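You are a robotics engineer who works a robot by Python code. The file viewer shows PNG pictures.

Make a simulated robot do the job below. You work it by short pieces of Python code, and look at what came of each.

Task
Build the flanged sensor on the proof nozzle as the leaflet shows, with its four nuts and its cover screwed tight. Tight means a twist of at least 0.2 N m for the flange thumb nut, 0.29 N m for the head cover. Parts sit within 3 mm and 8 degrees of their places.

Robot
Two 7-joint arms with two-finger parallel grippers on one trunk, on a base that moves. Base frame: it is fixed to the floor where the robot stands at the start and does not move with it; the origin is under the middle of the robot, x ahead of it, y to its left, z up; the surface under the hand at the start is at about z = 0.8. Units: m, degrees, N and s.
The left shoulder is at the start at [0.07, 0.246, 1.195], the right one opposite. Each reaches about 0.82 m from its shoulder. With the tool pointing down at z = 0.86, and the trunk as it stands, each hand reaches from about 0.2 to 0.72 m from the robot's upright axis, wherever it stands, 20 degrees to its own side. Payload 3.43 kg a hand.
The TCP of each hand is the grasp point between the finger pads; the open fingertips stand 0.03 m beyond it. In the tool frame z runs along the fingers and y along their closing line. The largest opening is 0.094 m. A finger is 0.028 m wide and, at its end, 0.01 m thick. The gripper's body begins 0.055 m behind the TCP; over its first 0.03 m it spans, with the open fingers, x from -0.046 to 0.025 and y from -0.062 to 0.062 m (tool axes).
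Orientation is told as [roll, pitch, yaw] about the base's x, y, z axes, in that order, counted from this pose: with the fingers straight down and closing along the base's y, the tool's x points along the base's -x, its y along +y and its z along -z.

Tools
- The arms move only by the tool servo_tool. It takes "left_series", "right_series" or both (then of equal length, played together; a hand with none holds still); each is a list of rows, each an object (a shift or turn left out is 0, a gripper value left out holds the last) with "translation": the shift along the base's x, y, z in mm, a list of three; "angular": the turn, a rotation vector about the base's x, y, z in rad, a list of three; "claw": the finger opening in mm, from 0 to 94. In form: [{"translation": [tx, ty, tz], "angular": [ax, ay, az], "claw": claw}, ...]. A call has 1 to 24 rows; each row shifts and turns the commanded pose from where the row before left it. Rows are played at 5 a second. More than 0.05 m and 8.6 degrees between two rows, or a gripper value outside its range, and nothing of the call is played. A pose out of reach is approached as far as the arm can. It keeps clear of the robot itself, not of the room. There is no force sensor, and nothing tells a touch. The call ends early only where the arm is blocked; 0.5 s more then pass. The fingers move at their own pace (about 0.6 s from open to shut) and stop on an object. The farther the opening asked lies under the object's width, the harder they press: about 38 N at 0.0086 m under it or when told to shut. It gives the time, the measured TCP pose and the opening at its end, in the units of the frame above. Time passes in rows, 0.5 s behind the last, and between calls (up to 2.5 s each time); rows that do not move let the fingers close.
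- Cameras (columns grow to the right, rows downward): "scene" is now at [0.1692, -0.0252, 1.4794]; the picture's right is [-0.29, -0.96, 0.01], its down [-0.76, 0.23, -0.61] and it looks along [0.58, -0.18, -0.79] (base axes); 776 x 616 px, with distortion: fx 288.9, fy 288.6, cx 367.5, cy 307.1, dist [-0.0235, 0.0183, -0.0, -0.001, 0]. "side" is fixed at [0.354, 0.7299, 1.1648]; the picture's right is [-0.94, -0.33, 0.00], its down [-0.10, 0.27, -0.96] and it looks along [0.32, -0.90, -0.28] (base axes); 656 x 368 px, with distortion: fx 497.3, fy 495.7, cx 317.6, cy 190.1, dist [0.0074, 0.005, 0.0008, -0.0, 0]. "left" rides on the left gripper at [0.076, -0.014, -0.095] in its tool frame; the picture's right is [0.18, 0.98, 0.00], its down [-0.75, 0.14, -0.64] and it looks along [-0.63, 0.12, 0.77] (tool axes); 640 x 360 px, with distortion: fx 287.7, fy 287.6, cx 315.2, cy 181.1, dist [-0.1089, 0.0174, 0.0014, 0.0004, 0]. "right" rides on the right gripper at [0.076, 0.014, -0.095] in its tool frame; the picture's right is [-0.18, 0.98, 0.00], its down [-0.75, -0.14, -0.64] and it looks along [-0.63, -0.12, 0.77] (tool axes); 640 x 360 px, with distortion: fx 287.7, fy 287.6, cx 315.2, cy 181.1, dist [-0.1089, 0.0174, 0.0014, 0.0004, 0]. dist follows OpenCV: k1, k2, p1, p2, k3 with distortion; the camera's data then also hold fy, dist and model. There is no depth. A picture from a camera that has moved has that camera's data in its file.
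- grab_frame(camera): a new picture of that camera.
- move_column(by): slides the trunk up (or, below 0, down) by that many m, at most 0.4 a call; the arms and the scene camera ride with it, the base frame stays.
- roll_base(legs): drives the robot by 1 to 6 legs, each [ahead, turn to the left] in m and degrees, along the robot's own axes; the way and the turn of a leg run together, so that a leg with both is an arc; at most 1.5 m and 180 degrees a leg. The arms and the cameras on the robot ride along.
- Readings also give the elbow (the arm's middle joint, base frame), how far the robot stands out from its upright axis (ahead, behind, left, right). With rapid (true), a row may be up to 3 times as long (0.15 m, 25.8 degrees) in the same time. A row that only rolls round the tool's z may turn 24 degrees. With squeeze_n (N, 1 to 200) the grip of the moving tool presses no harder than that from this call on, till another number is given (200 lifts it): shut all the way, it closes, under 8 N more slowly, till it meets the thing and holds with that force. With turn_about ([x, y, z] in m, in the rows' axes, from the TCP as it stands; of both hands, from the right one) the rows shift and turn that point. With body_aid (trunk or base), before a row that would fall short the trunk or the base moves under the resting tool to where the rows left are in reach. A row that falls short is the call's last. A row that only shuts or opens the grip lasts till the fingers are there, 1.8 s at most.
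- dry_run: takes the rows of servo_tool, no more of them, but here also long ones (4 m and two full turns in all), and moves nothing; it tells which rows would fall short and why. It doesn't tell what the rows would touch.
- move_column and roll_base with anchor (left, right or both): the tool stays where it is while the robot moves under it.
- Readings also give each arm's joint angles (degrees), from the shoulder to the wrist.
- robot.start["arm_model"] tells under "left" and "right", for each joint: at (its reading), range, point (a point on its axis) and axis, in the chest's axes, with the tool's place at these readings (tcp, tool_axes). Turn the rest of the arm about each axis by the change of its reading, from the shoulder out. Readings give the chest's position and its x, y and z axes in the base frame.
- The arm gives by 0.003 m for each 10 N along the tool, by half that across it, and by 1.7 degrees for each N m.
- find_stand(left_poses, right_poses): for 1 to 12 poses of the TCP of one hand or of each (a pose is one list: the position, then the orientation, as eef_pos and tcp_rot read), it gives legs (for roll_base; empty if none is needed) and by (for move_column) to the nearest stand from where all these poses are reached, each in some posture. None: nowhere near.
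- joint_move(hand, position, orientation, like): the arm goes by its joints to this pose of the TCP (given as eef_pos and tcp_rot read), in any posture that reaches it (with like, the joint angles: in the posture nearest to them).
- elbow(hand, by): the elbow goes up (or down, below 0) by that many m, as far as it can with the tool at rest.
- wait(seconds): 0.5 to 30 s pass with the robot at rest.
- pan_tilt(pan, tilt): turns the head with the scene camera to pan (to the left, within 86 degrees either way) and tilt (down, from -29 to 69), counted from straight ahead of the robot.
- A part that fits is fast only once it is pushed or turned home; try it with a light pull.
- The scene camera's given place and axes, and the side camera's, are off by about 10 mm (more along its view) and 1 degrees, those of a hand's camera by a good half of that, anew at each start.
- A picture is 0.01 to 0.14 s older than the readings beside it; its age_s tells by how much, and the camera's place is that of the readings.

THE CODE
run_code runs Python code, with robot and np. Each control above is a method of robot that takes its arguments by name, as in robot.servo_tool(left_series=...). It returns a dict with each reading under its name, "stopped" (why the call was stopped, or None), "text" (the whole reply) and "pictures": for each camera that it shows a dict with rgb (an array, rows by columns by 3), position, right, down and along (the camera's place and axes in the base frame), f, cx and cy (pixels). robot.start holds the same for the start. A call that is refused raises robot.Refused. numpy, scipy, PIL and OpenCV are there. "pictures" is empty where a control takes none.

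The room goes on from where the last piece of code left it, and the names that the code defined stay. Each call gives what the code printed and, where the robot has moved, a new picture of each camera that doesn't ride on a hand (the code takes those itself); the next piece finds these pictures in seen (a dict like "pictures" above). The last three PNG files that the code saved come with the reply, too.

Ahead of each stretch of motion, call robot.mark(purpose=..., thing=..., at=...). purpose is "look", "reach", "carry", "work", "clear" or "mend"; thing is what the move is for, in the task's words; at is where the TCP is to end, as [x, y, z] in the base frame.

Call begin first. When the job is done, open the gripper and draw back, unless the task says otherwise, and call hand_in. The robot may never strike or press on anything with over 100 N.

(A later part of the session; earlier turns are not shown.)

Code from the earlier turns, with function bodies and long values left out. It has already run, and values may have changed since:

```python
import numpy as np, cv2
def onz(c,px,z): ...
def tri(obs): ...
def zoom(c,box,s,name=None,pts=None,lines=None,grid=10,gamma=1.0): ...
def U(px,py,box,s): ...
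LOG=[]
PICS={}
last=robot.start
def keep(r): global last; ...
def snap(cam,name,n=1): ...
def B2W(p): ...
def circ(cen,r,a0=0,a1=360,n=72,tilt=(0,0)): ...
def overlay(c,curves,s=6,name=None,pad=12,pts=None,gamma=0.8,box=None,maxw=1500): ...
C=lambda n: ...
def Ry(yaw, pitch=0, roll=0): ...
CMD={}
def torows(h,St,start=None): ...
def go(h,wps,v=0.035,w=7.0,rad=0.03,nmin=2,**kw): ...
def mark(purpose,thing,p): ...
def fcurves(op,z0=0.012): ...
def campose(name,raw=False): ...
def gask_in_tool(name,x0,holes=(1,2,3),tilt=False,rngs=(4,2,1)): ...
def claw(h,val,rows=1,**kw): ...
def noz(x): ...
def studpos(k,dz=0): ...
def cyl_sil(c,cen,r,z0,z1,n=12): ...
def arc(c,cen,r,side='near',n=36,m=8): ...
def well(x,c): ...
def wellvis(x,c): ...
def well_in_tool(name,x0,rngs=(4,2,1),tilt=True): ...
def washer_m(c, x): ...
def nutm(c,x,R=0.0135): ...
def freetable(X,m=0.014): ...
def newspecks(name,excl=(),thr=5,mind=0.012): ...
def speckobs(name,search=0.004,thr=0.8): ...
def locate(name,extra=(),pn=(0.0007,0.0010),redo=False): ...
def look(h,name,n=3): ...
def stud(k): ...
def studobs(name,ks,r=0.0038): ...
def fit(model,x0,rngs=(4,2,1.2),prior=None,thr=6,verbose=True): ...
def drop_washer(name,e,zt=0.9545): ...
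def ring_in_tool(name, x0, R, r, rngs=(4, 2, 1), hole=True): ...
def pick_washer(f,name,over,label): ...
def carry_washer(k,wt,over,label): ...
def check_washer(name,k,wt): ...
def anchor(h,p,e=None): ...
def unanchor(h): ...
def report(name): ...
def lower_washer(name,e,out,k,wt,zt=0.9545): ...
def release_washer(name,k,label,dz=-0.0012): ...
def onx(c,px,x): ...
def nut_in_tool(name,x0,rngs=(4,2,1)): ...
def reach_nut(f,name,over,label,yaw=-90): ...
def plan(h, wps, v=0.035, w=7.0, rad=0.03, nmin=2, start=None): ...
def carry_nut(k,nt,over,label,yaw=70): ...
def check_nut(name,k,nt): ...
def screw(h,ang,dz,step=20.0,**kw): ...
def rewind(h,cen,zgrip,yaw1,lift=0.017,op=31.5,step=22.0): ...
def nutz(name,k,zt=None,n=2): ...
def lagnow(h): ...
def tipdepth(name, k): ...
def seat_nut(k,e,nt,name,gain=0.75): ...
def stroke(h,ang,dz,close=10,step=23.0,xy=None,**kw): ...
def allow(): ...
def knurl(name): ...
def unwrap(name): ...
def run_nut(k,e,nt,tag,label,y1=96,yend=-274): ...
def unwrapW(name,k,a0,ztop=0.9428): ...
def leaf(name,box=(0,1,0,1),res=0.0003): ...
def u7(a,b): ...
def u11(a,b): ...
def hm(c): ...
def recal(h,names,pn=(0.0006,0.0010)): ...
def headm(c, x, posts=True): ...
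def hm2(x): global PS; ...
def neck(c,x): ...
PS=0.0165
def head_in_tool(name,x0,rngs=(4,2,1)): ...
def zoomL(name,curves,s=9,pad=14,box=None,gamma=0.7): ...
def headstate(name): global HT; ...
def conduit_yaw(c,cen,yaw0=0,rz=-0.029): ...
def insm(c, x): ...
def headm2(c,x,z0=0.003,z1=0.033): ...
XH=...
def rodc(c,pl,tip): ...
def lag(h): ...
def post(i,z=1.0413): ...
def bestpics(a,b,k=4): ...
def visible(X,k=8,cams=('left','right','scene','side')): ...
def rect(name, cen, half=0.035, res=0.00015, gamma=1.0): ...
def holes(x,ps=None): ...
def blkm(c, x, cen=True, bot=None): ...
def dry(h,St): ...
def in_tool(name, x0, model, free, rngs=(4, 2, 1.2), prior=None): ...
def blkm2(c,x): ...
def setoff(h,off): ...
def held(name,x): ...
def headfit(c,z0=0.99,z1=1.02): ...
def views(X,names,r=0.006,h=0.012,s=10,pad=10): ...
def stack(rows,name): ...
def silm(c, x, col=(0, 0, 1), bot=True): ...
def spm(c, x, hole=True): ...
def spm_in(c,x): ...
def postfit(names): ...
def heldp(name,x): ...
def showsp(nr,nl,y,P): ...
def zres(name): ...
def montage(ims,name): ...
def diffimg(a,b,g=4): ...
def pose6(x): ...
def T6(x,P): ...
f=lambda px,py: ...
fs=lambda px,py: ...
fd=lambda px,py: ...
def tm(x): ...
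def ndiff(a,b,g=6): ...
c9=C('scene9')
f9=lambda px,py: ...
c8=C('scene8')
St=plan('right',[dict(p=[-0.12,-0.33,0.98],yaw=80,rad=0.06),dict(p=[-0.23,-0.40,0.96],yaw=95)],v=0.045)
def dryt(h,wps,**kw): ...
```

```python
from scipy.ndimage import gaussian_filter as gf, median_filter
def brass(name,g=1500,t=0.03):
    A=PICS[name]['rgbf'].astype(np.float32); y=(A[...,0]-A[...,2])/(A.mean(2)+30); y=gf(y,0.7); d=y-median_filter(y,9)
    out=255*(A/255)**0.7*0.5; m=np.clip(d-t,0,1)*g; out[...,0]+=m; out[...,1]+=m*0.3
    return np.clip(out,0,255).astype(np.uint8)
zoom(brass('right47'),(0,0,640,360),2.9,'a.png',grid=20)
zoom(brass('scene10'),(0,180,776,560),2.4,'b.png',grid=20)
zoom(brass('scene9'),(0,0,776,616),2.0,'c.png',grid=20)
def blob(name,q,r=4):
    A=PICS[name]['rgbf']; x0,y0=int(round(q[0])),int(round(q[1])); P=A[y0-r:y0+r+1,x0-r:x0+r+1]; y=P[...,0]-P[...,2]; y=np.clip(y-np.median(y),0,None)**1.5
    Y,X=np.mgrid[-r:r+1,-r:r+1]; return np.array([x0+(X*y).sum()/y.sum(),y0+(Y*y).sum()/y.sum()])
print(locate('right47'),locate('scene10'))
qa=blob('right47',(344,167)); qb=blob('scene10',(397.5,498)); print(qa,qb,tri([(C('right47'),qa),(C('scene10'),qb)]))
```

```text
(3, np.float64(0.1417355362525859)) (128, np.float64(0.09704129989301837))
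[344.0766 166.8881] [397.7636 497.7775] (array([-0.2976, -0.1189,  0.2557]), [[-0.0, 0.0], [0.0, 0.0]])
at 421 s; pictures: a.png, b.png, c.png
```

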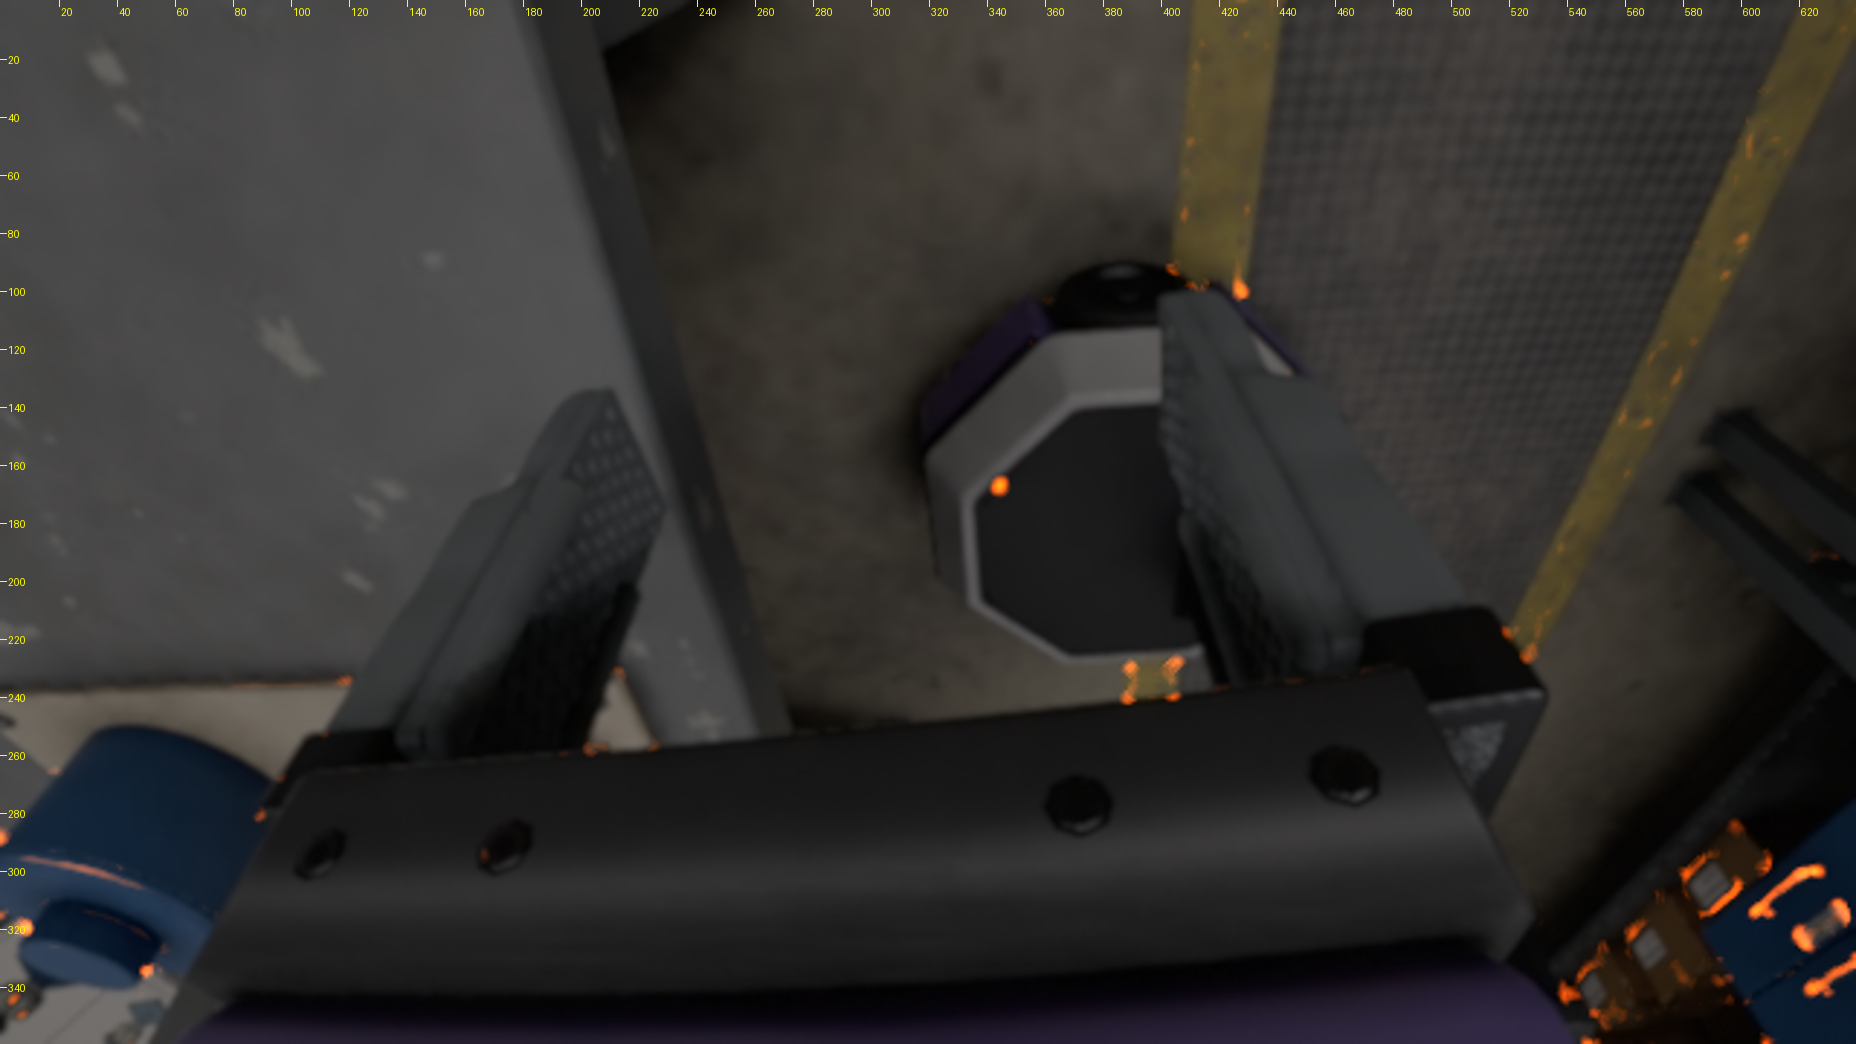

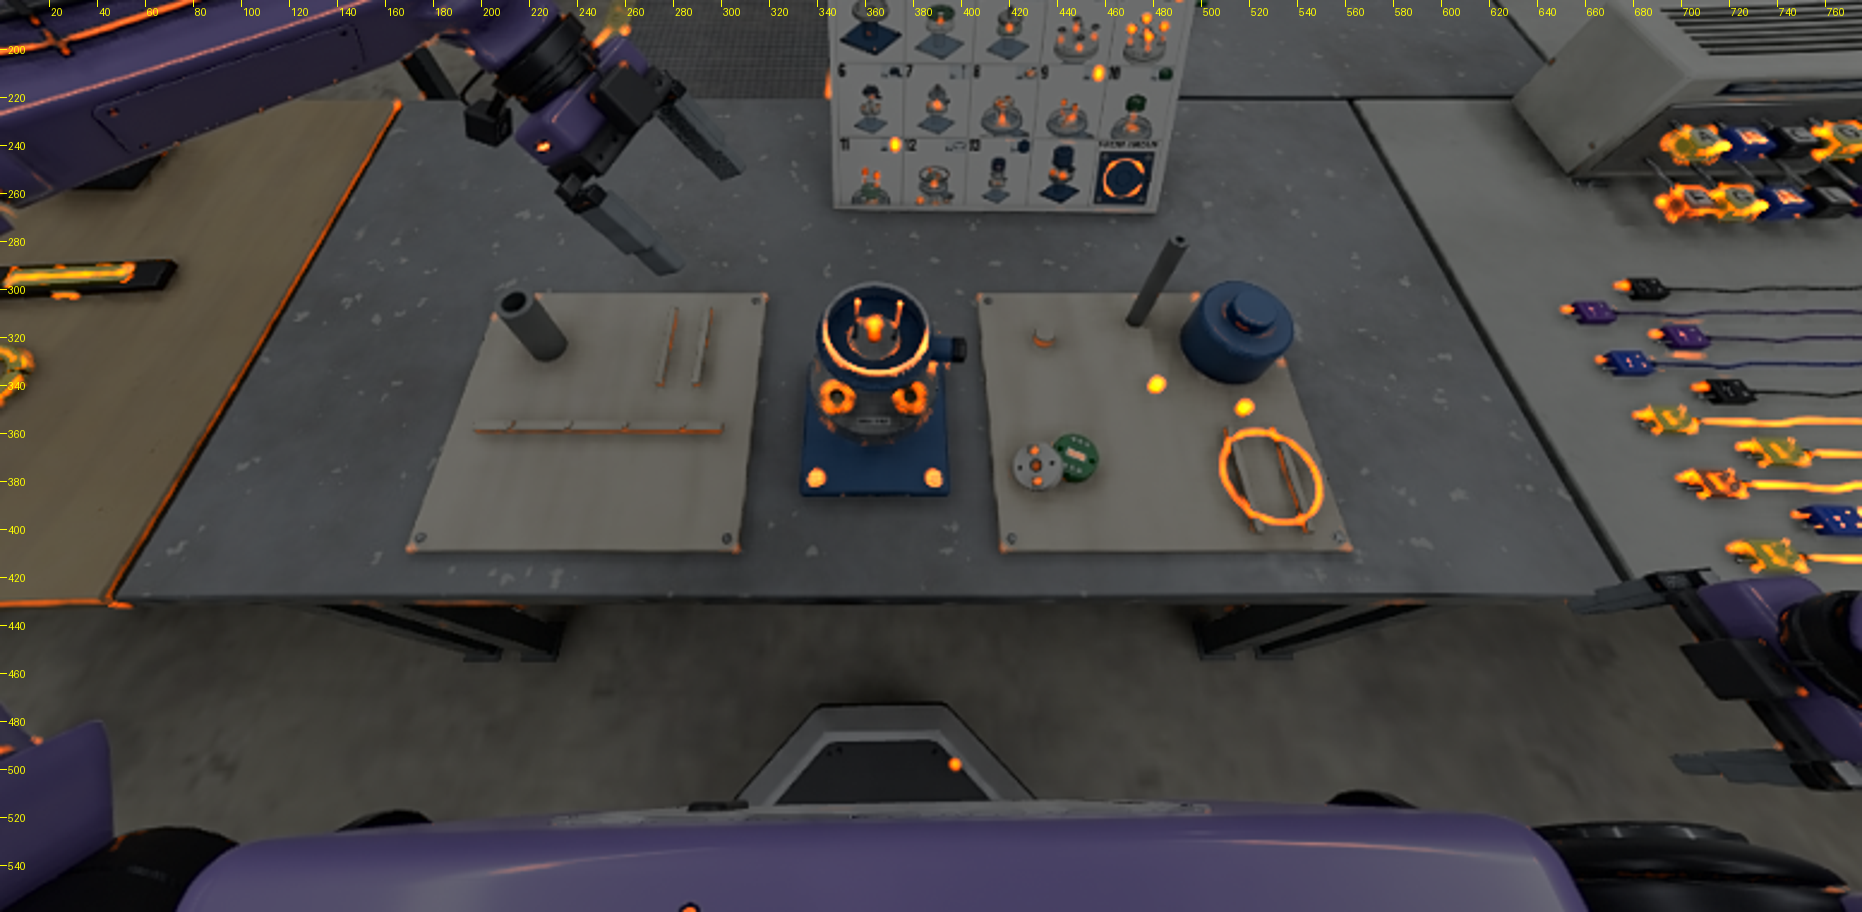

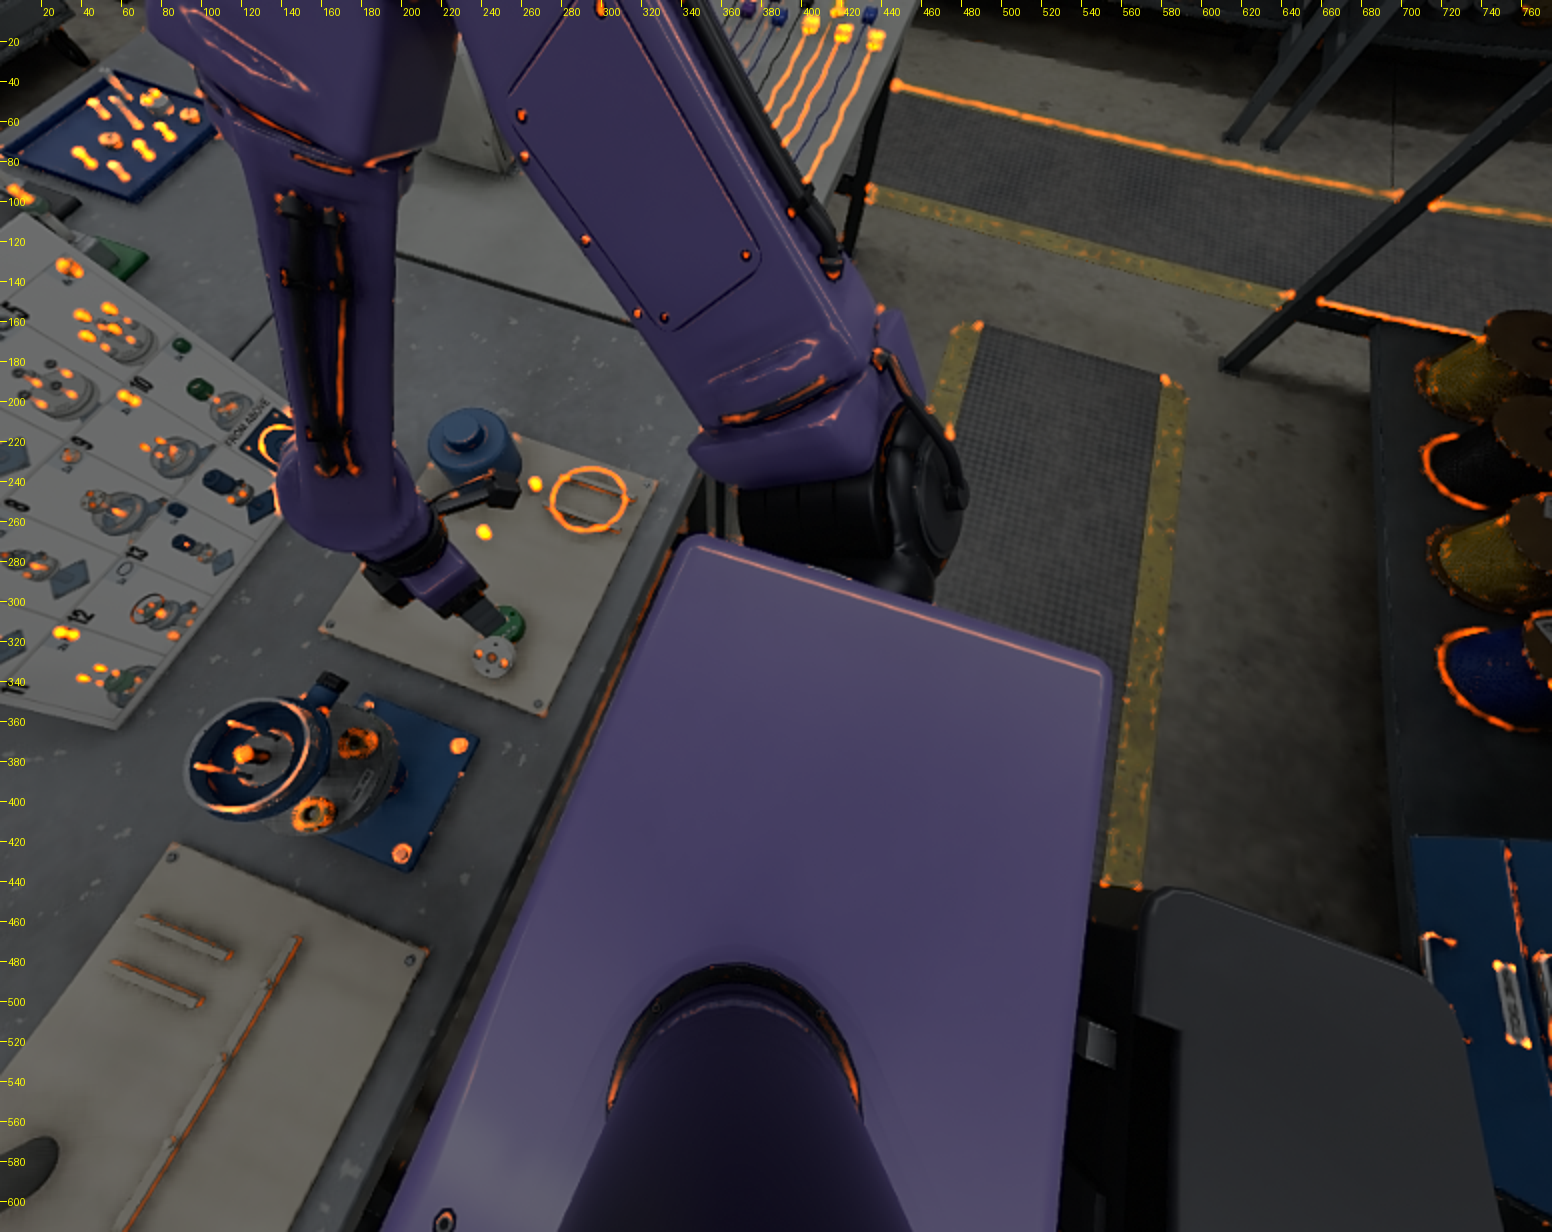

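```python
SA=np.array([-0.2976,-0.1189,0.2557])
def dry1(h,p,e,via=()):
    St=np.array([np.r_[q,ee,CMD[h]['claw']] for q,ee in list(via)+[(p,e)]])
    r=robot.dry_run(**{h+'_series':torows(h,St)}); return r['text'][:500]
def tcp_for(X,e,zt=0.028):
    return np.array(X)-Ry(e[2],e[1],e[0])@[0,0,zt]
for e in [(0,0,0),(0,0,90),(0,25,0),(0,-25,0),(25,0,0),(-25,0,0),(40,0,0),(0,-40,90),(0,40,90)]:
    Rz=Ry(e[2],e[1],e[0])[:,2]
    print(e,Rz.round(2),dry1('right',tcp_for(SA,e),e,[([-0.3,-0.5,0.6],(0,0,60))]))
```

```text
(0, 0, 0) [ 0.  0. -1.] right hand would fall short: row 2 (row 2: the arm is stretched; short by 0.158 m and 19.0 degrees; the last pose is in reach with the trunk moved by -0.2 m; with body_aid the robot looks for a place from which the rows are in reach)
(0, 0, 90) [ 0.  0. -1.] right hand would fall short: row 2 (row 2: the arm is stretched; short by 0.157 m and 10.0 degrees; the last pose is in reach with the trunk moved by -0.2 m; with body_aid the robot looks for a place from which the rows are in reach)
(0, 25, 0) [-0.42  0.   -0.91] right hand would fall short: row 2 (row 2: the arm is stretched; short by 0.19 m and 24.0 degrees; no clear posture reaches the last pose from here; it does with the base -0.1 m ahead and 0.0 to the left and the trunk moved by -0.3; with body_aid the robot looks for a place from which the rows are in reach)
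(0, -25, 0) [ 0.42  0.   -0.91] right hand would fall short: row 2 (row 2: the arm is stretched; short by 0.16 m and 20.0 degrees; no clear posture reaches the last pose from here; it does with the base -0.1 m ahead and 0.0 to the left and the trunk moved by -0.3; with body_aid the robot looks for a place from which the rows are in reach)
(25, 0, 0) [ 0.    0.42 -0.91] right hand would fall short: row 2 (row 2: the arm is stretched; short by 0.174 m and 23.0 degrees; no clear posture reaches the last pose from here; it does with the base -0.1 m ahead and 0.0 to the left and the trunk moved by -0.3; with body_aid the robot looks for a place from which the rows are in reach)
(-25, 0, 0) [ 0.   -0.42 -0.91] right hand would fall short: row 2 (row 2: the arm is stretched; short by 0.177 m and 23.0 degrees; no clear posture reaches the last pose from here; with body_aid the robot looks for a place from which the rows are in reach)
(40, 0, 0) [ 0.    0.64 -0.77] right hand would fall short: row 2 (row 2: the arm is stretched; short by 0.205 m and 30.0 degrees; no clear posture reaches the last pose from here; it does with the base -0.1 m ahead and 0.0 to the left and the trunk moved by -0.3; with body_aid the robot looks for a place from which the rows are in reach)
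(0, -40, 90) [ 0.    0.64 -0.77] right hand would fall short: row 2 (row 2: the arm is stretched; short by 0.193 m and 20.0 degrees; no clear posture reaches the last pose from here; it does with the base -0.2 m ahead and 0.0 to the left and the trunk moved by -0.3; with body_aid the robot looks for a place from which the rows are in reach)
(0, 40, 90) [-0.   -0.64 -0.77] right hand would fall short: row 2 (row 2: joint 7 at its end (1 is at the shoulder); short by 0.216 m and 21.0 degrees; no clear posture reaches the last pose from here; with body_aid the robot looks for a place from which the rows are in reach)
at 421 s; pictures: scene, side
```

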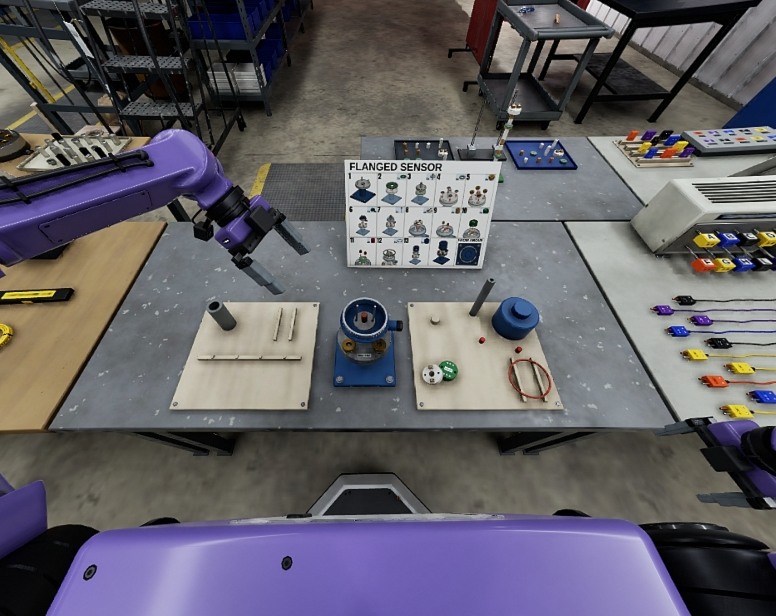

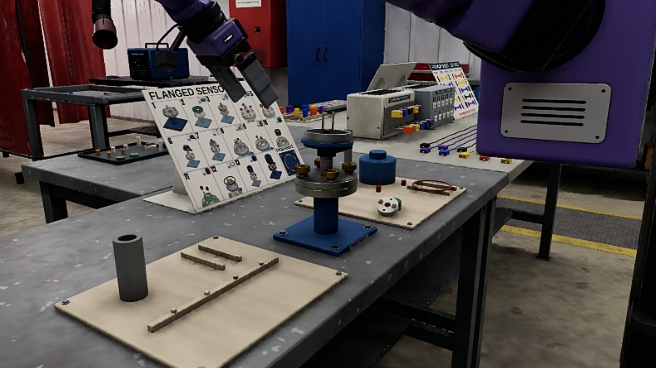

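```python
claw('right',24)
snap('right','right48',10)
zoom(PICS['right48'],(0,0,640,360),2.9,'a.png',gamma=0.65,grid=20)
zoom(brass('right48'),(300,0,640,300),3.6,'b.png',grid=20)
```

```text
right t=424.8 cmd [-0.25 -0.6   0.9 ] [ 0.  0. 95.] | meas-cmd [ 1.5 -0.2 -1.2] [ 1.   0.2 -0.1] open 0.0239 j [172.0, 42.2, -66.0, 116.5, -15.1, -25.8, -140.4]
at 425 s; pictures: scene, side, a.png, b.png
```

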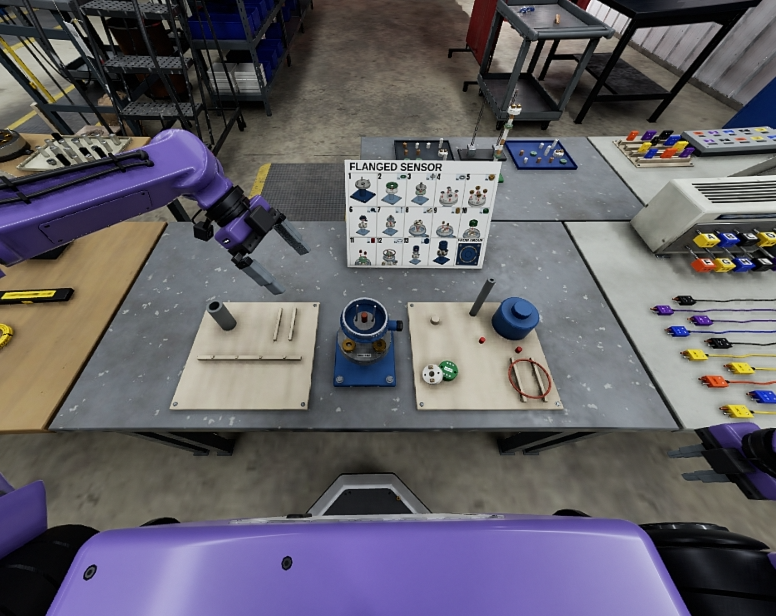

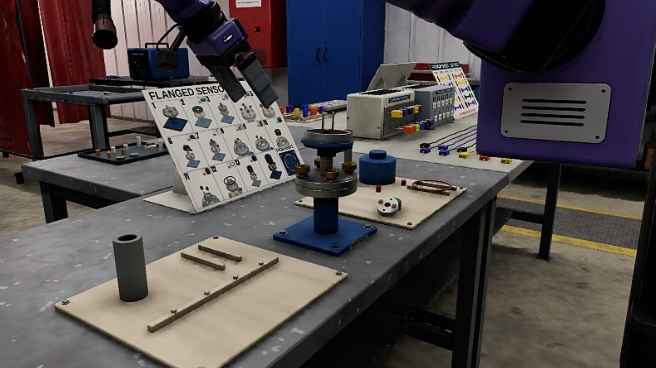

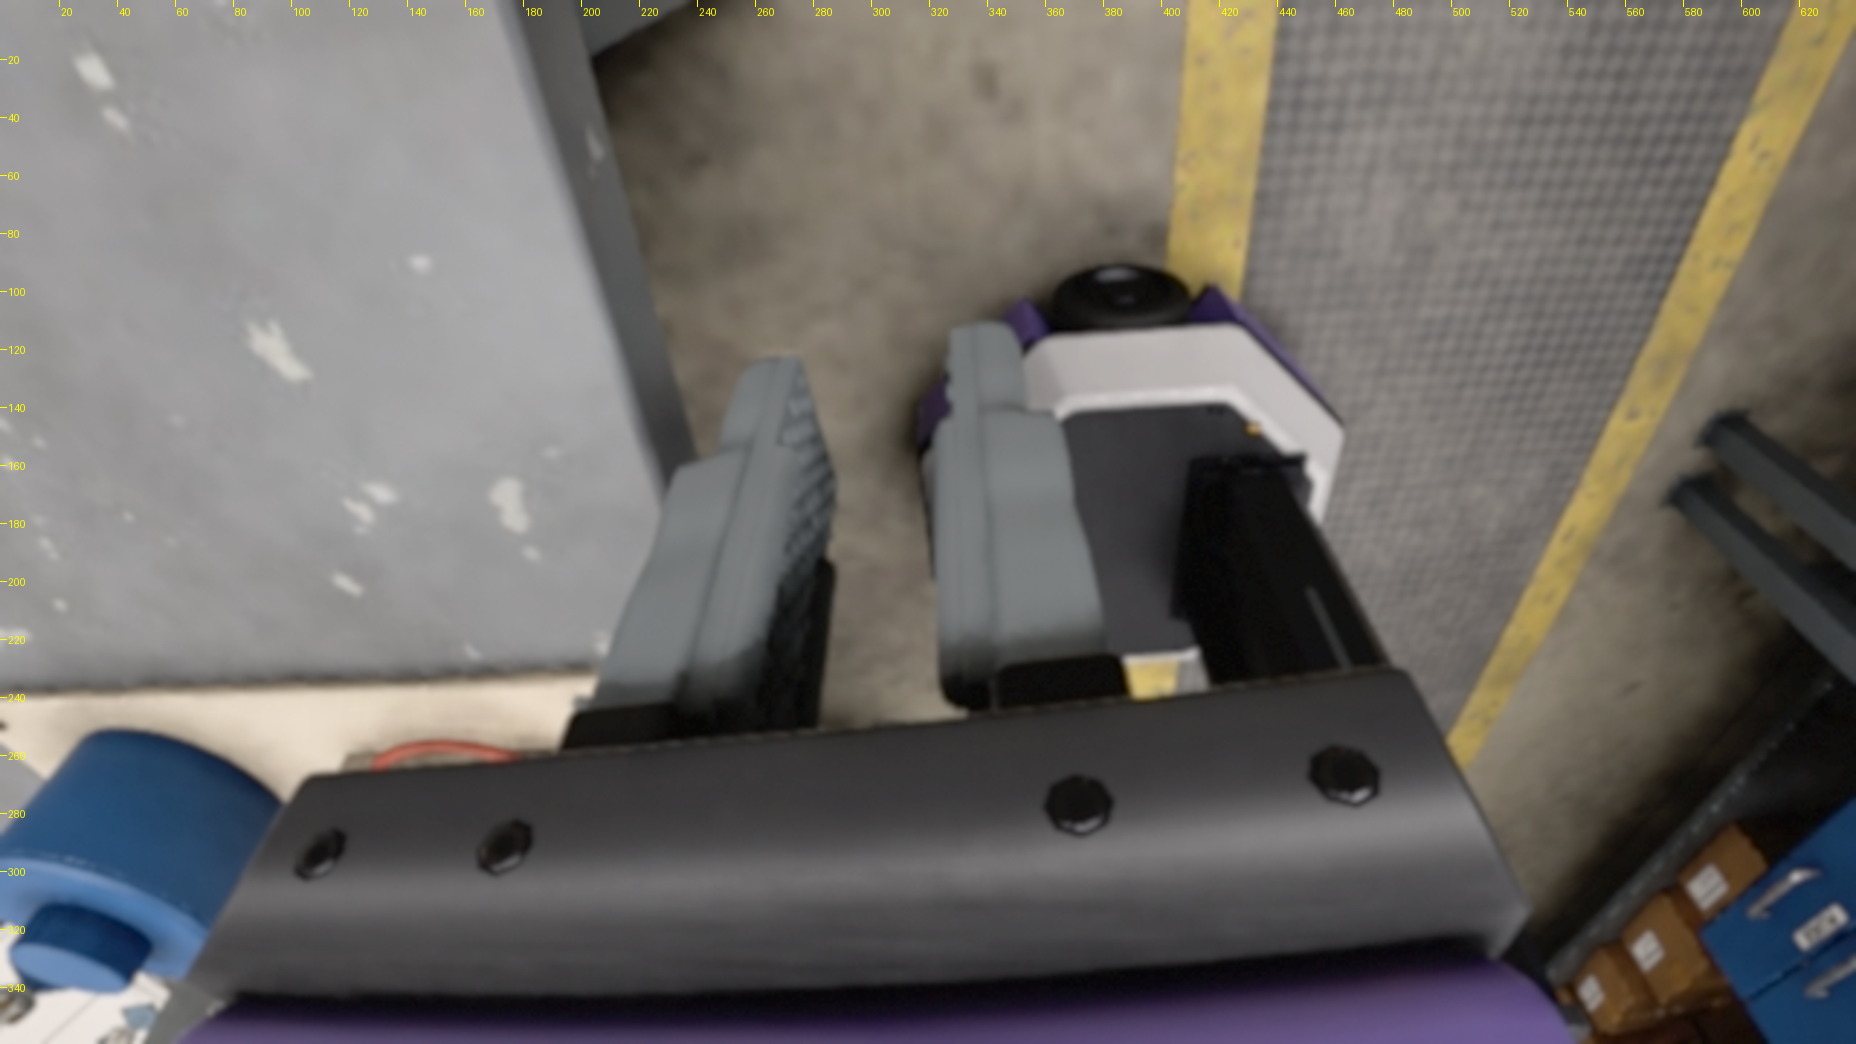

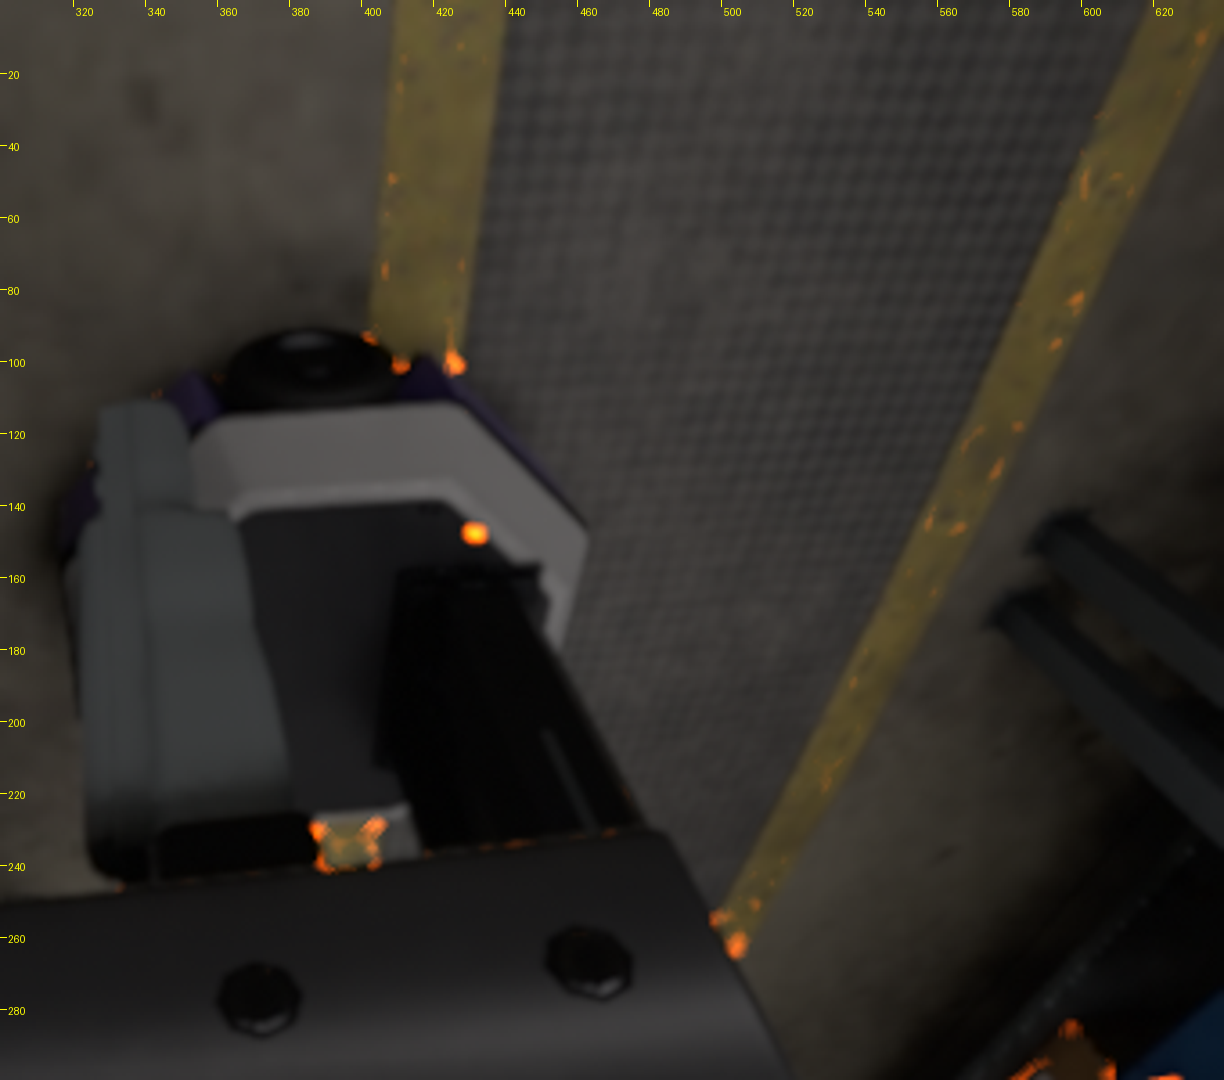

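```python
print(locate('right48')); c=C('right48'); qB=blob('right48',(431.5,147.5)); SB=onz(c,qB,0.2557); AX=B2W([0.1792,-0.0204,0]); print('SB',SB,SB-AX,'SA',SA-AX)
f=lambda px,py:U(px,py,(0,0),2.9)
print('plate corners',[ (onz(c,f(*q),0.25)-AX).round(3)[:2] for q in[(1228,404),(1072,412)]],[ (onz(C('right47'),f(*q),0.25)-AX).round(3)[:2] for q in[(975,505),(978,598),(1070,655)]])
print('column foot',[ (onz(c,f(*q),0.252)-AX).round(3)[:2] for q in[(1190,458),(1305,455),(1172,615)]])
montage([zoom(c,(400,120,470,190),12,gamma=0.55),zoom(C('right47'),(315,135,385,205),12,gamma=0.55)],'a.png')
for e in [(0,0,0),(0,0,90),(0,0,45),(0,0,-45),(0,0,135),(20,0,0),(20,0,90),(0,-20,90),(0,-35,90),(0,20,0),(15,15,0)]:
    Rz=Ry(e[2],e[1],e[0])[:,2]
    print(e,Rz.round(2),dry1('right',tcp_for(SB,e),e,[([-0.35,-0.55,0.6],(0,0,60))])[30:230])
print(robot.start['arm_model']['right'])
```

```text
(3, np.float64(0.12831400842754795))
SB [-0.5752 -0.1719  0.2557] [-0.107  -0.1637  0.2557] SA [ 0.1706 -0.1107  0.2557]
plate corners [array([-0.076, -0.193]), array([ 0.088, -0.198])] [array([ 0.199, -0.081]), array([0.203, 0.066]), array([0.085, 0.186])]
column foot [array([-0.042, -0.129]), array([-0.172, -0.121]), array([-0.047,  0.116])]
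(0, 0, 0) [ 0.  0. -1.] ow 2 (row 2: the arm is stretched; short by 0.169 m and 18.0 degrees; no clear posture reaches the last pose from here; it does with the base -0.1 m ahead and 0.0 to the left and the trunk moved by -0
(0, 0, 90) [ 0.  0. -1.] ow 2 (row 2: the arm is stretched; short by 0.17 m and 9.0 degrees; the last pose is in reach with the trunk moved by -0.15 m; with body_aid the robot looks for a place from which the rows are in reac
(0, 0, 45) [ 0.  0. -1.] ow 2 (row 2: the arm is stretched; short by 0.169 m and 5.0 degrees; no clear posture reaches the last pose from here; it does with the base -0.2 m ahead and 0.0 to the left and the trunk moved by -0.
(0, 0, -45) [ 0.  0. -1.] ow 2 (row 2: the arm is stretched; short by 0.171 m and 33.0 degrees; no clear posture reaches the last pose from here; it does with the base -0.2 m ahead and 0.0 to the left and the trunk moved by -0
(0, 0, 135) [ 0.  0. -1.] ow 2 (row 2: the arm is stretched; short by 0.17 m and 23.0 degrees; no clear posture reaches the last pose from here; it does with the base -0.2 m ahead and 0.0 to the left and the trunk moved by -0.
(20, 0, 0) [ 0.    0.34 -0.94] ow 2 (row 2: the arm is stretched; short by 0.185 m and 22.0 degrees; no clear posture reaches the last pose from here; it does with the base 0.2 m ahead and 0.0 to the left and the trunk moved by -0.
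(20, 0, 90) [-0.34  0.   -0.94] ow 2 (row 2: the arm is stretched; short by 0.17 m and 12.0 degrees; no clear posture reaches the last pose from here; it does with the base 0.2 m ahead and 0.0 to the left and the trunk moved by -0.3
(0, -20, 90) [ 0.    0.34 -0.94] ow 2 (row 2: the arm is stretched; short by 0.188 m and 13.0 degrees; no clear posture reaches the last pose from here; it does with the base 0.2 m ahead and 0.0 to the left and the trunk moved by -0.
(0, -35, 90) [ 0.    0.57 -0.82] ow 2 (row 2: the arm is stretched; short by 0.217 m and 19.0 degrees; no clear posture reaches the last pose from here; it does with the base -0.45 m ahead and 0.0 to the left and the trunk moved by -
(0, 20, 0) [-0.34  0.   -0.94] ow 2 (row 2: the arm is stretched; short by 0.177 m and 21.0 degrees; no clear posture reaches the last pose from here; it does with the base 0.2 m ahead and 0.0 to the left and the trunk moved by -0.
(15, 15, 0) [-0.25  0.26 -0.93] ow 2 (row 2: the arm is stretched; short by 0.175 m and 21.0 degrees; no clear posture reaches the last pose from here; it does with the base 0.2 m ahead and 0.0 to the left and the trunk moved by -0.
{'at': [156.55, 10.56, -63.81, 90.23, 43.16, -83.47, -45.48], 'range': [[-66.0, 170.0], [-23.0, 147.0], [-147.0, 147.0], [2.0, 144.0], [-164.0, 164.0], [-164.0, 164.0], [-172.0, 172.0]], 'point': [[0.0401, -0.1769, -0.003], [0.0401, -0.2461, -0.003], [0.0721, -0.262, 0.0761], [0.1571, -0.3253, 0.2514], [0.2051, -0.4252, 0.244], [0.2838, -0.6256, 0.1709], [0.2867, -0.6254, 0.116]], 'axis': [[0.0, -1.0, 0.0001], [0.9271, -0.0001, -0.3748], [0.3684, -0.1832, 0.9114], [0.8622, 0.4339, -0.2614], [0.3461, -0.8814, -0.3215], [-0.5906, -0.6043, -0.5348], [0.0528, 0.0044, -0.9986]], 'slides': [False, False, False, False, False, False, False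], 'tcp': [0.2938, -0.6248, -0.0188], 'tool_axes': [[-0.9986, 0.001, -0.0528], [0.0008, 1.0, 0.0045], [0.0528, 0.0044, -0.9986]]}
at 425 s; pictures: scene, side, a.png
```

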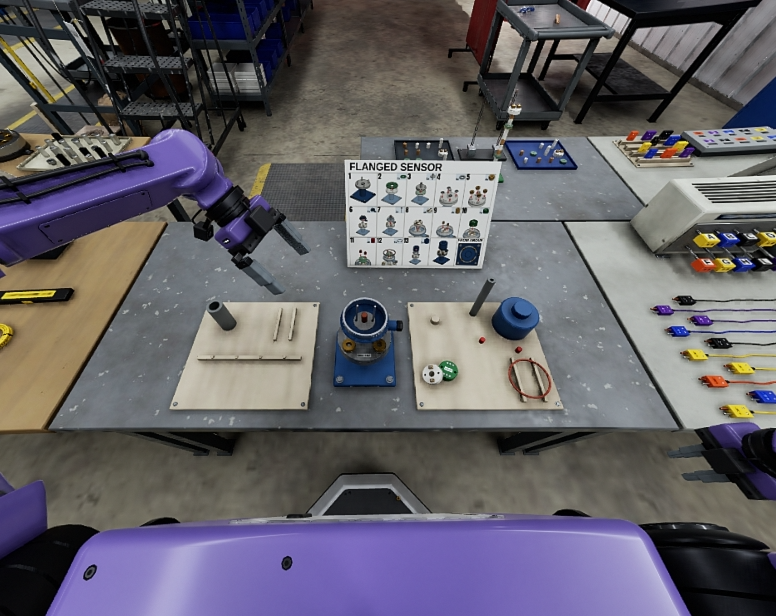

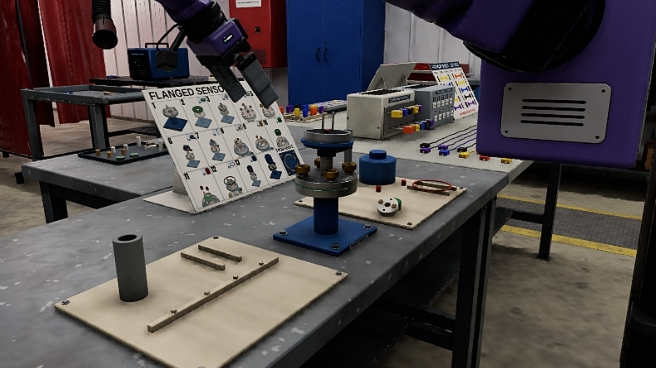

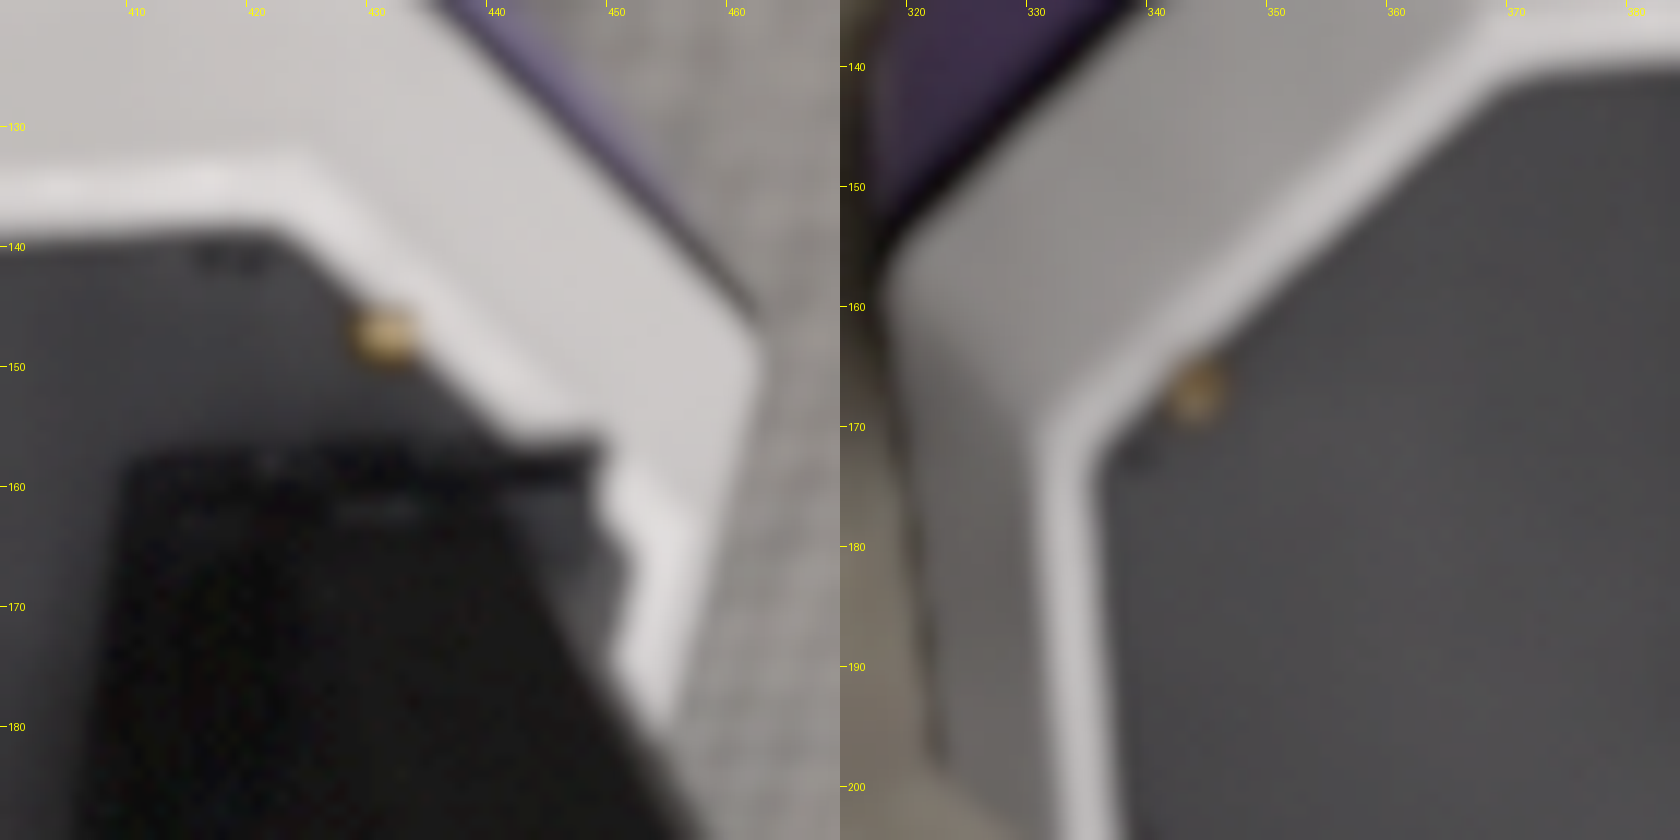

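```python
def relocate(name,searches=(0.015,0.008,0.004)):
    c0=PICS[name]; c0.pop('pd',None)
    for s in searches:
        c0['sp']=speckobs(name,search=s,thr=0.8); out=locate(name,pn=(0.002,0.003) if s>0.005 else (0.0007,0.001))
    return out
snap('left','left94',6); snap('scene','scene11',8); snap('side','side18',8)
print(relocate('left94'),locate('scene11')); report('left94'); print(relocate('left88')); report('left88')
def head6(c,x,full=True):
    o=[(c,T6(x,circ([0,0,0],0.0439)),dict(pol=-1)),(c,T6(x,circ([0,0,0],0.0399)),dict(pol=1))]
    for s in(1,-1):
        a=T6(x,[0,s*PS,0.012])[0]; b=T6(x,[0,s*PS,0.033])[0]; t=np.array(c['position']); n=np.cross(b-a,t-a); n/=np.linalg.norm(n); k=np.linspace(0,1,12)[:,None]
        o+=[(c,a+(b-a)*k+0.002*n,{}),(c,a+(b-a)*k-0.002*n,{})]
    return o
cl,cs,cd=C('left94'),C('scene11'),C('side18')
H6=fit(lambda x:head6(cl,x)+head6(cs,x),[0.0033,-0.008,1.007,XH[3],0.05,0],rngs=(3,2,1.2)); print(H6[:3],np.degrees(H6[3:]))
montage([overlay(cl,[m[1] for m in head6(cl,H6)],7).rotate(180),overlay(cs,[m[1] for m in head6(cs,H6)],10),overlay(cd,[m[1] for m in head6(cd,H6)],9)],'a.png')
```

```text
(27, np.float64(0.13221953081115903)) (128, np.float64(0.0953662013525228))
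left94 pose [0.067  0.1409 1.0983] [  -0.26  -35.23 -109.25] | pose-cmd [-0.   1.2 -1.7] abs [-1.6  1.6 -1.5]
(27, np.float64(0.14664072741592782))
left88 pose [0.0671 0.1412 1.0986] [  -0.28  -35.21 -109.23] | pose-cmd [ 0.1  1.5 -1.4] abs [-1.5  1.9 -1.2]
fit n [69, 71, 12, 11, 12, 11, 72, 72, 6, 12, 12, 8] med|r| 0.14
[ 0.0025 -0.0093  1.0062] [-1.7656  3.4393 -0.6575]
at 425 s; pictures: a.png
```

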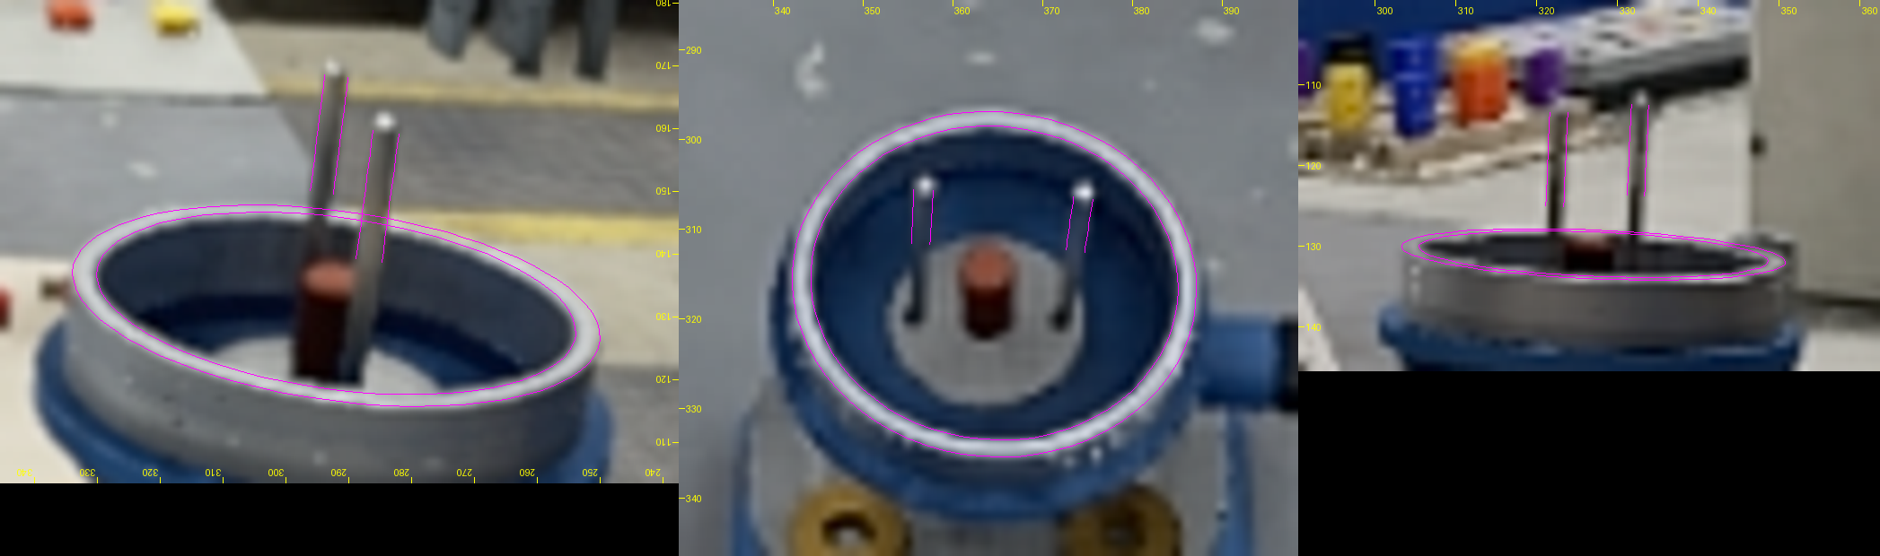

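```python
for n in ['right3','right4','right5','right6','right7','right8','right9','right10','right11','right12','right13']:
    p,e=campose(n); r=PICS[n]['rd']; l=[l for l in LOG if l['time']==r['time'] and 'cmd' in l]
    cm=l[-1]['cmd']['right'] if l else None
    print(n,r['time'],p.round(4),e.round(1),r['right_opening'],None if cm is None else (cm['p'].round(4),cm['e'].round(1),cm['claw']),r['right_joint angles'])
montage([zoom(PICS[n],(130,0,500,300),1.68,grid=50) for n in ['right5','right7','right11']],'a.png')
ns=[n for n in PICS if n.startswith('side')]; print([(n,PICS[n]['rd']['time']) for n in ns])
montage([zoom(PICS[n],(285,60,370,200),4.4,grid=20,gamma=0.65) for n in ['side7','side8','side9','side10','side18']],'b.png')
```

```text
right3 320.7 [ 0.1062 -0.1975  0.8727] [-0.1  0.1  0. ] 0.0941 (array([ 0.1069, -0.1974,  0.8703]), array([0., 0., 0.]), np.float64(94.0)) [122.5, -12.6, -2.9, 86.1, 26.1, -41.4, 7.6]
right4 322.7 [ 0.107  -0.1987  0.8694] [ 0.2 -0.2  0.1] 0.0865 (array([ 0.1069, -0.1974,  0.87  ]), array([0., 0., 0.]), np.float64(70.0)) [122.1, -12.3, -2.8, 85.9, 26.0, -40.7, 7.0]
right5 327.0 [ 0.0019 -0.0085  1.047 ] [ 0.2 -0.3  0.1] 0.0865 (array([ 0.0034, -0.0065,  1.0446]), array([0., 0., 0.]), np.float64(70.0)) [152.7, -11.4, 33.1, 100.5, 6.5, -57.7, 55.5]
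right6 328.8 [ 0.0039 -0.0057  1.0338] [ 0.1 -0.1 -1. ] 0.0865 (array([ 0.0032, -0.0068,  1.033 ]), array([ 0. , -0.1, -0.9]), np.float64(70.0)) [151.0, -12.7, 32.4, 99.8, 6.4, -56.1, 55.8]
right7 329.9 [ 0.003  -0.0062  1.0282] [ 0.  -0.3 -1.1] 0.0865 (array([ 0.0032, -0.0068,  1.026 ]), array([ 0. , -0.1, -0.9]), np.float64(70.0)) [149.2, -11.3, 33.5, 99.8, 2.5, -55.6, 58.4]
right8 331.2 [ 0.0035 -0.0056  1.0267] [-0.1 -0.3 -1.1] 0.0865 (array([ 0.0034, -0.0068,  1.02  ]), array([ 0. , -0.1, -0.9]), np.float64(70.0)) [148.9, -11.7, 33.4, 99.6, 2.4, -55.3, 58.4]
right9 332.4 [ 0.0037 -0.006   1.023 ] [-0.  -0.3 -1.1] 0.0865 (array([ 0.0034, -0.0068,  1.0155]), array([ 0. , -0.1, -0.9]), np.float64(70.0)) [148.4, -11.9, 33.2, 99.6, 2.1, -54.8, 58.2]
right10 333.5 [ 0.0036 -0.0062  1.0231] [ 0.1 -0.4 -1.1] 0.0865 (array([ 0.0034, -0.0068,  1.0115]), array([ 0. , -0.1, -0.9]), np.float64(70.0)) [148.4, -11.8, 33.1, 99.7, 2.1, -54.6, 58.1]
right11 334.4 [ 0.0034 -0.0061  1.0228] [ 0.1 -0.5 -1.1] 0.0866 (array([ 0.0034, -0.0068,  1.008 ]), array([ 0. , -0.1, -0.9]), np.float64(70.0)) [148.2, -11.9, 33.1, 99.4, 2.1, -54.6, 58.1]
right12 336.0 [ 0.0043 -0.006   1.0223] [ 0.1 -0.2 -1.1] 0.0865 (array([ 0.0031, -0.0066,  1.0263]), array([ 0. , -0.1, -0.9]), np.float64(70.0)) [148.5, -11.0, 34.0, 100.3, 0.7, -54.8, 59.4]
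right13 341.7 [ 0.1303 -0.3072  1.0176] [ 0.2 -0.  89.9] 0.0264 (array([ 0.1303, -0.3076,  1.0188]), array([ 0.,  0., 90.]), np.float64(26.0)) [129.3, 37.5, 34.1, 84.7, -32.6, -78.8, -42.5]
[('side0', 0.0), ('side1', 3.2), ('side2', 6.4), ('side3', 27.8), ('side4', 31.7), ('side5', 43.9), ('side6', 77.4), ('side7', 90.2), ('side8', 158.3), ('side9', 331.2), ('side10', 341.7), ('side11', 349.6), ('side12', 351.9), ('side13', 355.6), ('side14', 387.1), ('side15', 410.1), ('side16', 410.1), ('side17', 413.3), ('side18', 424.8)]
at 425 s; pictures: a.png, b.png
```

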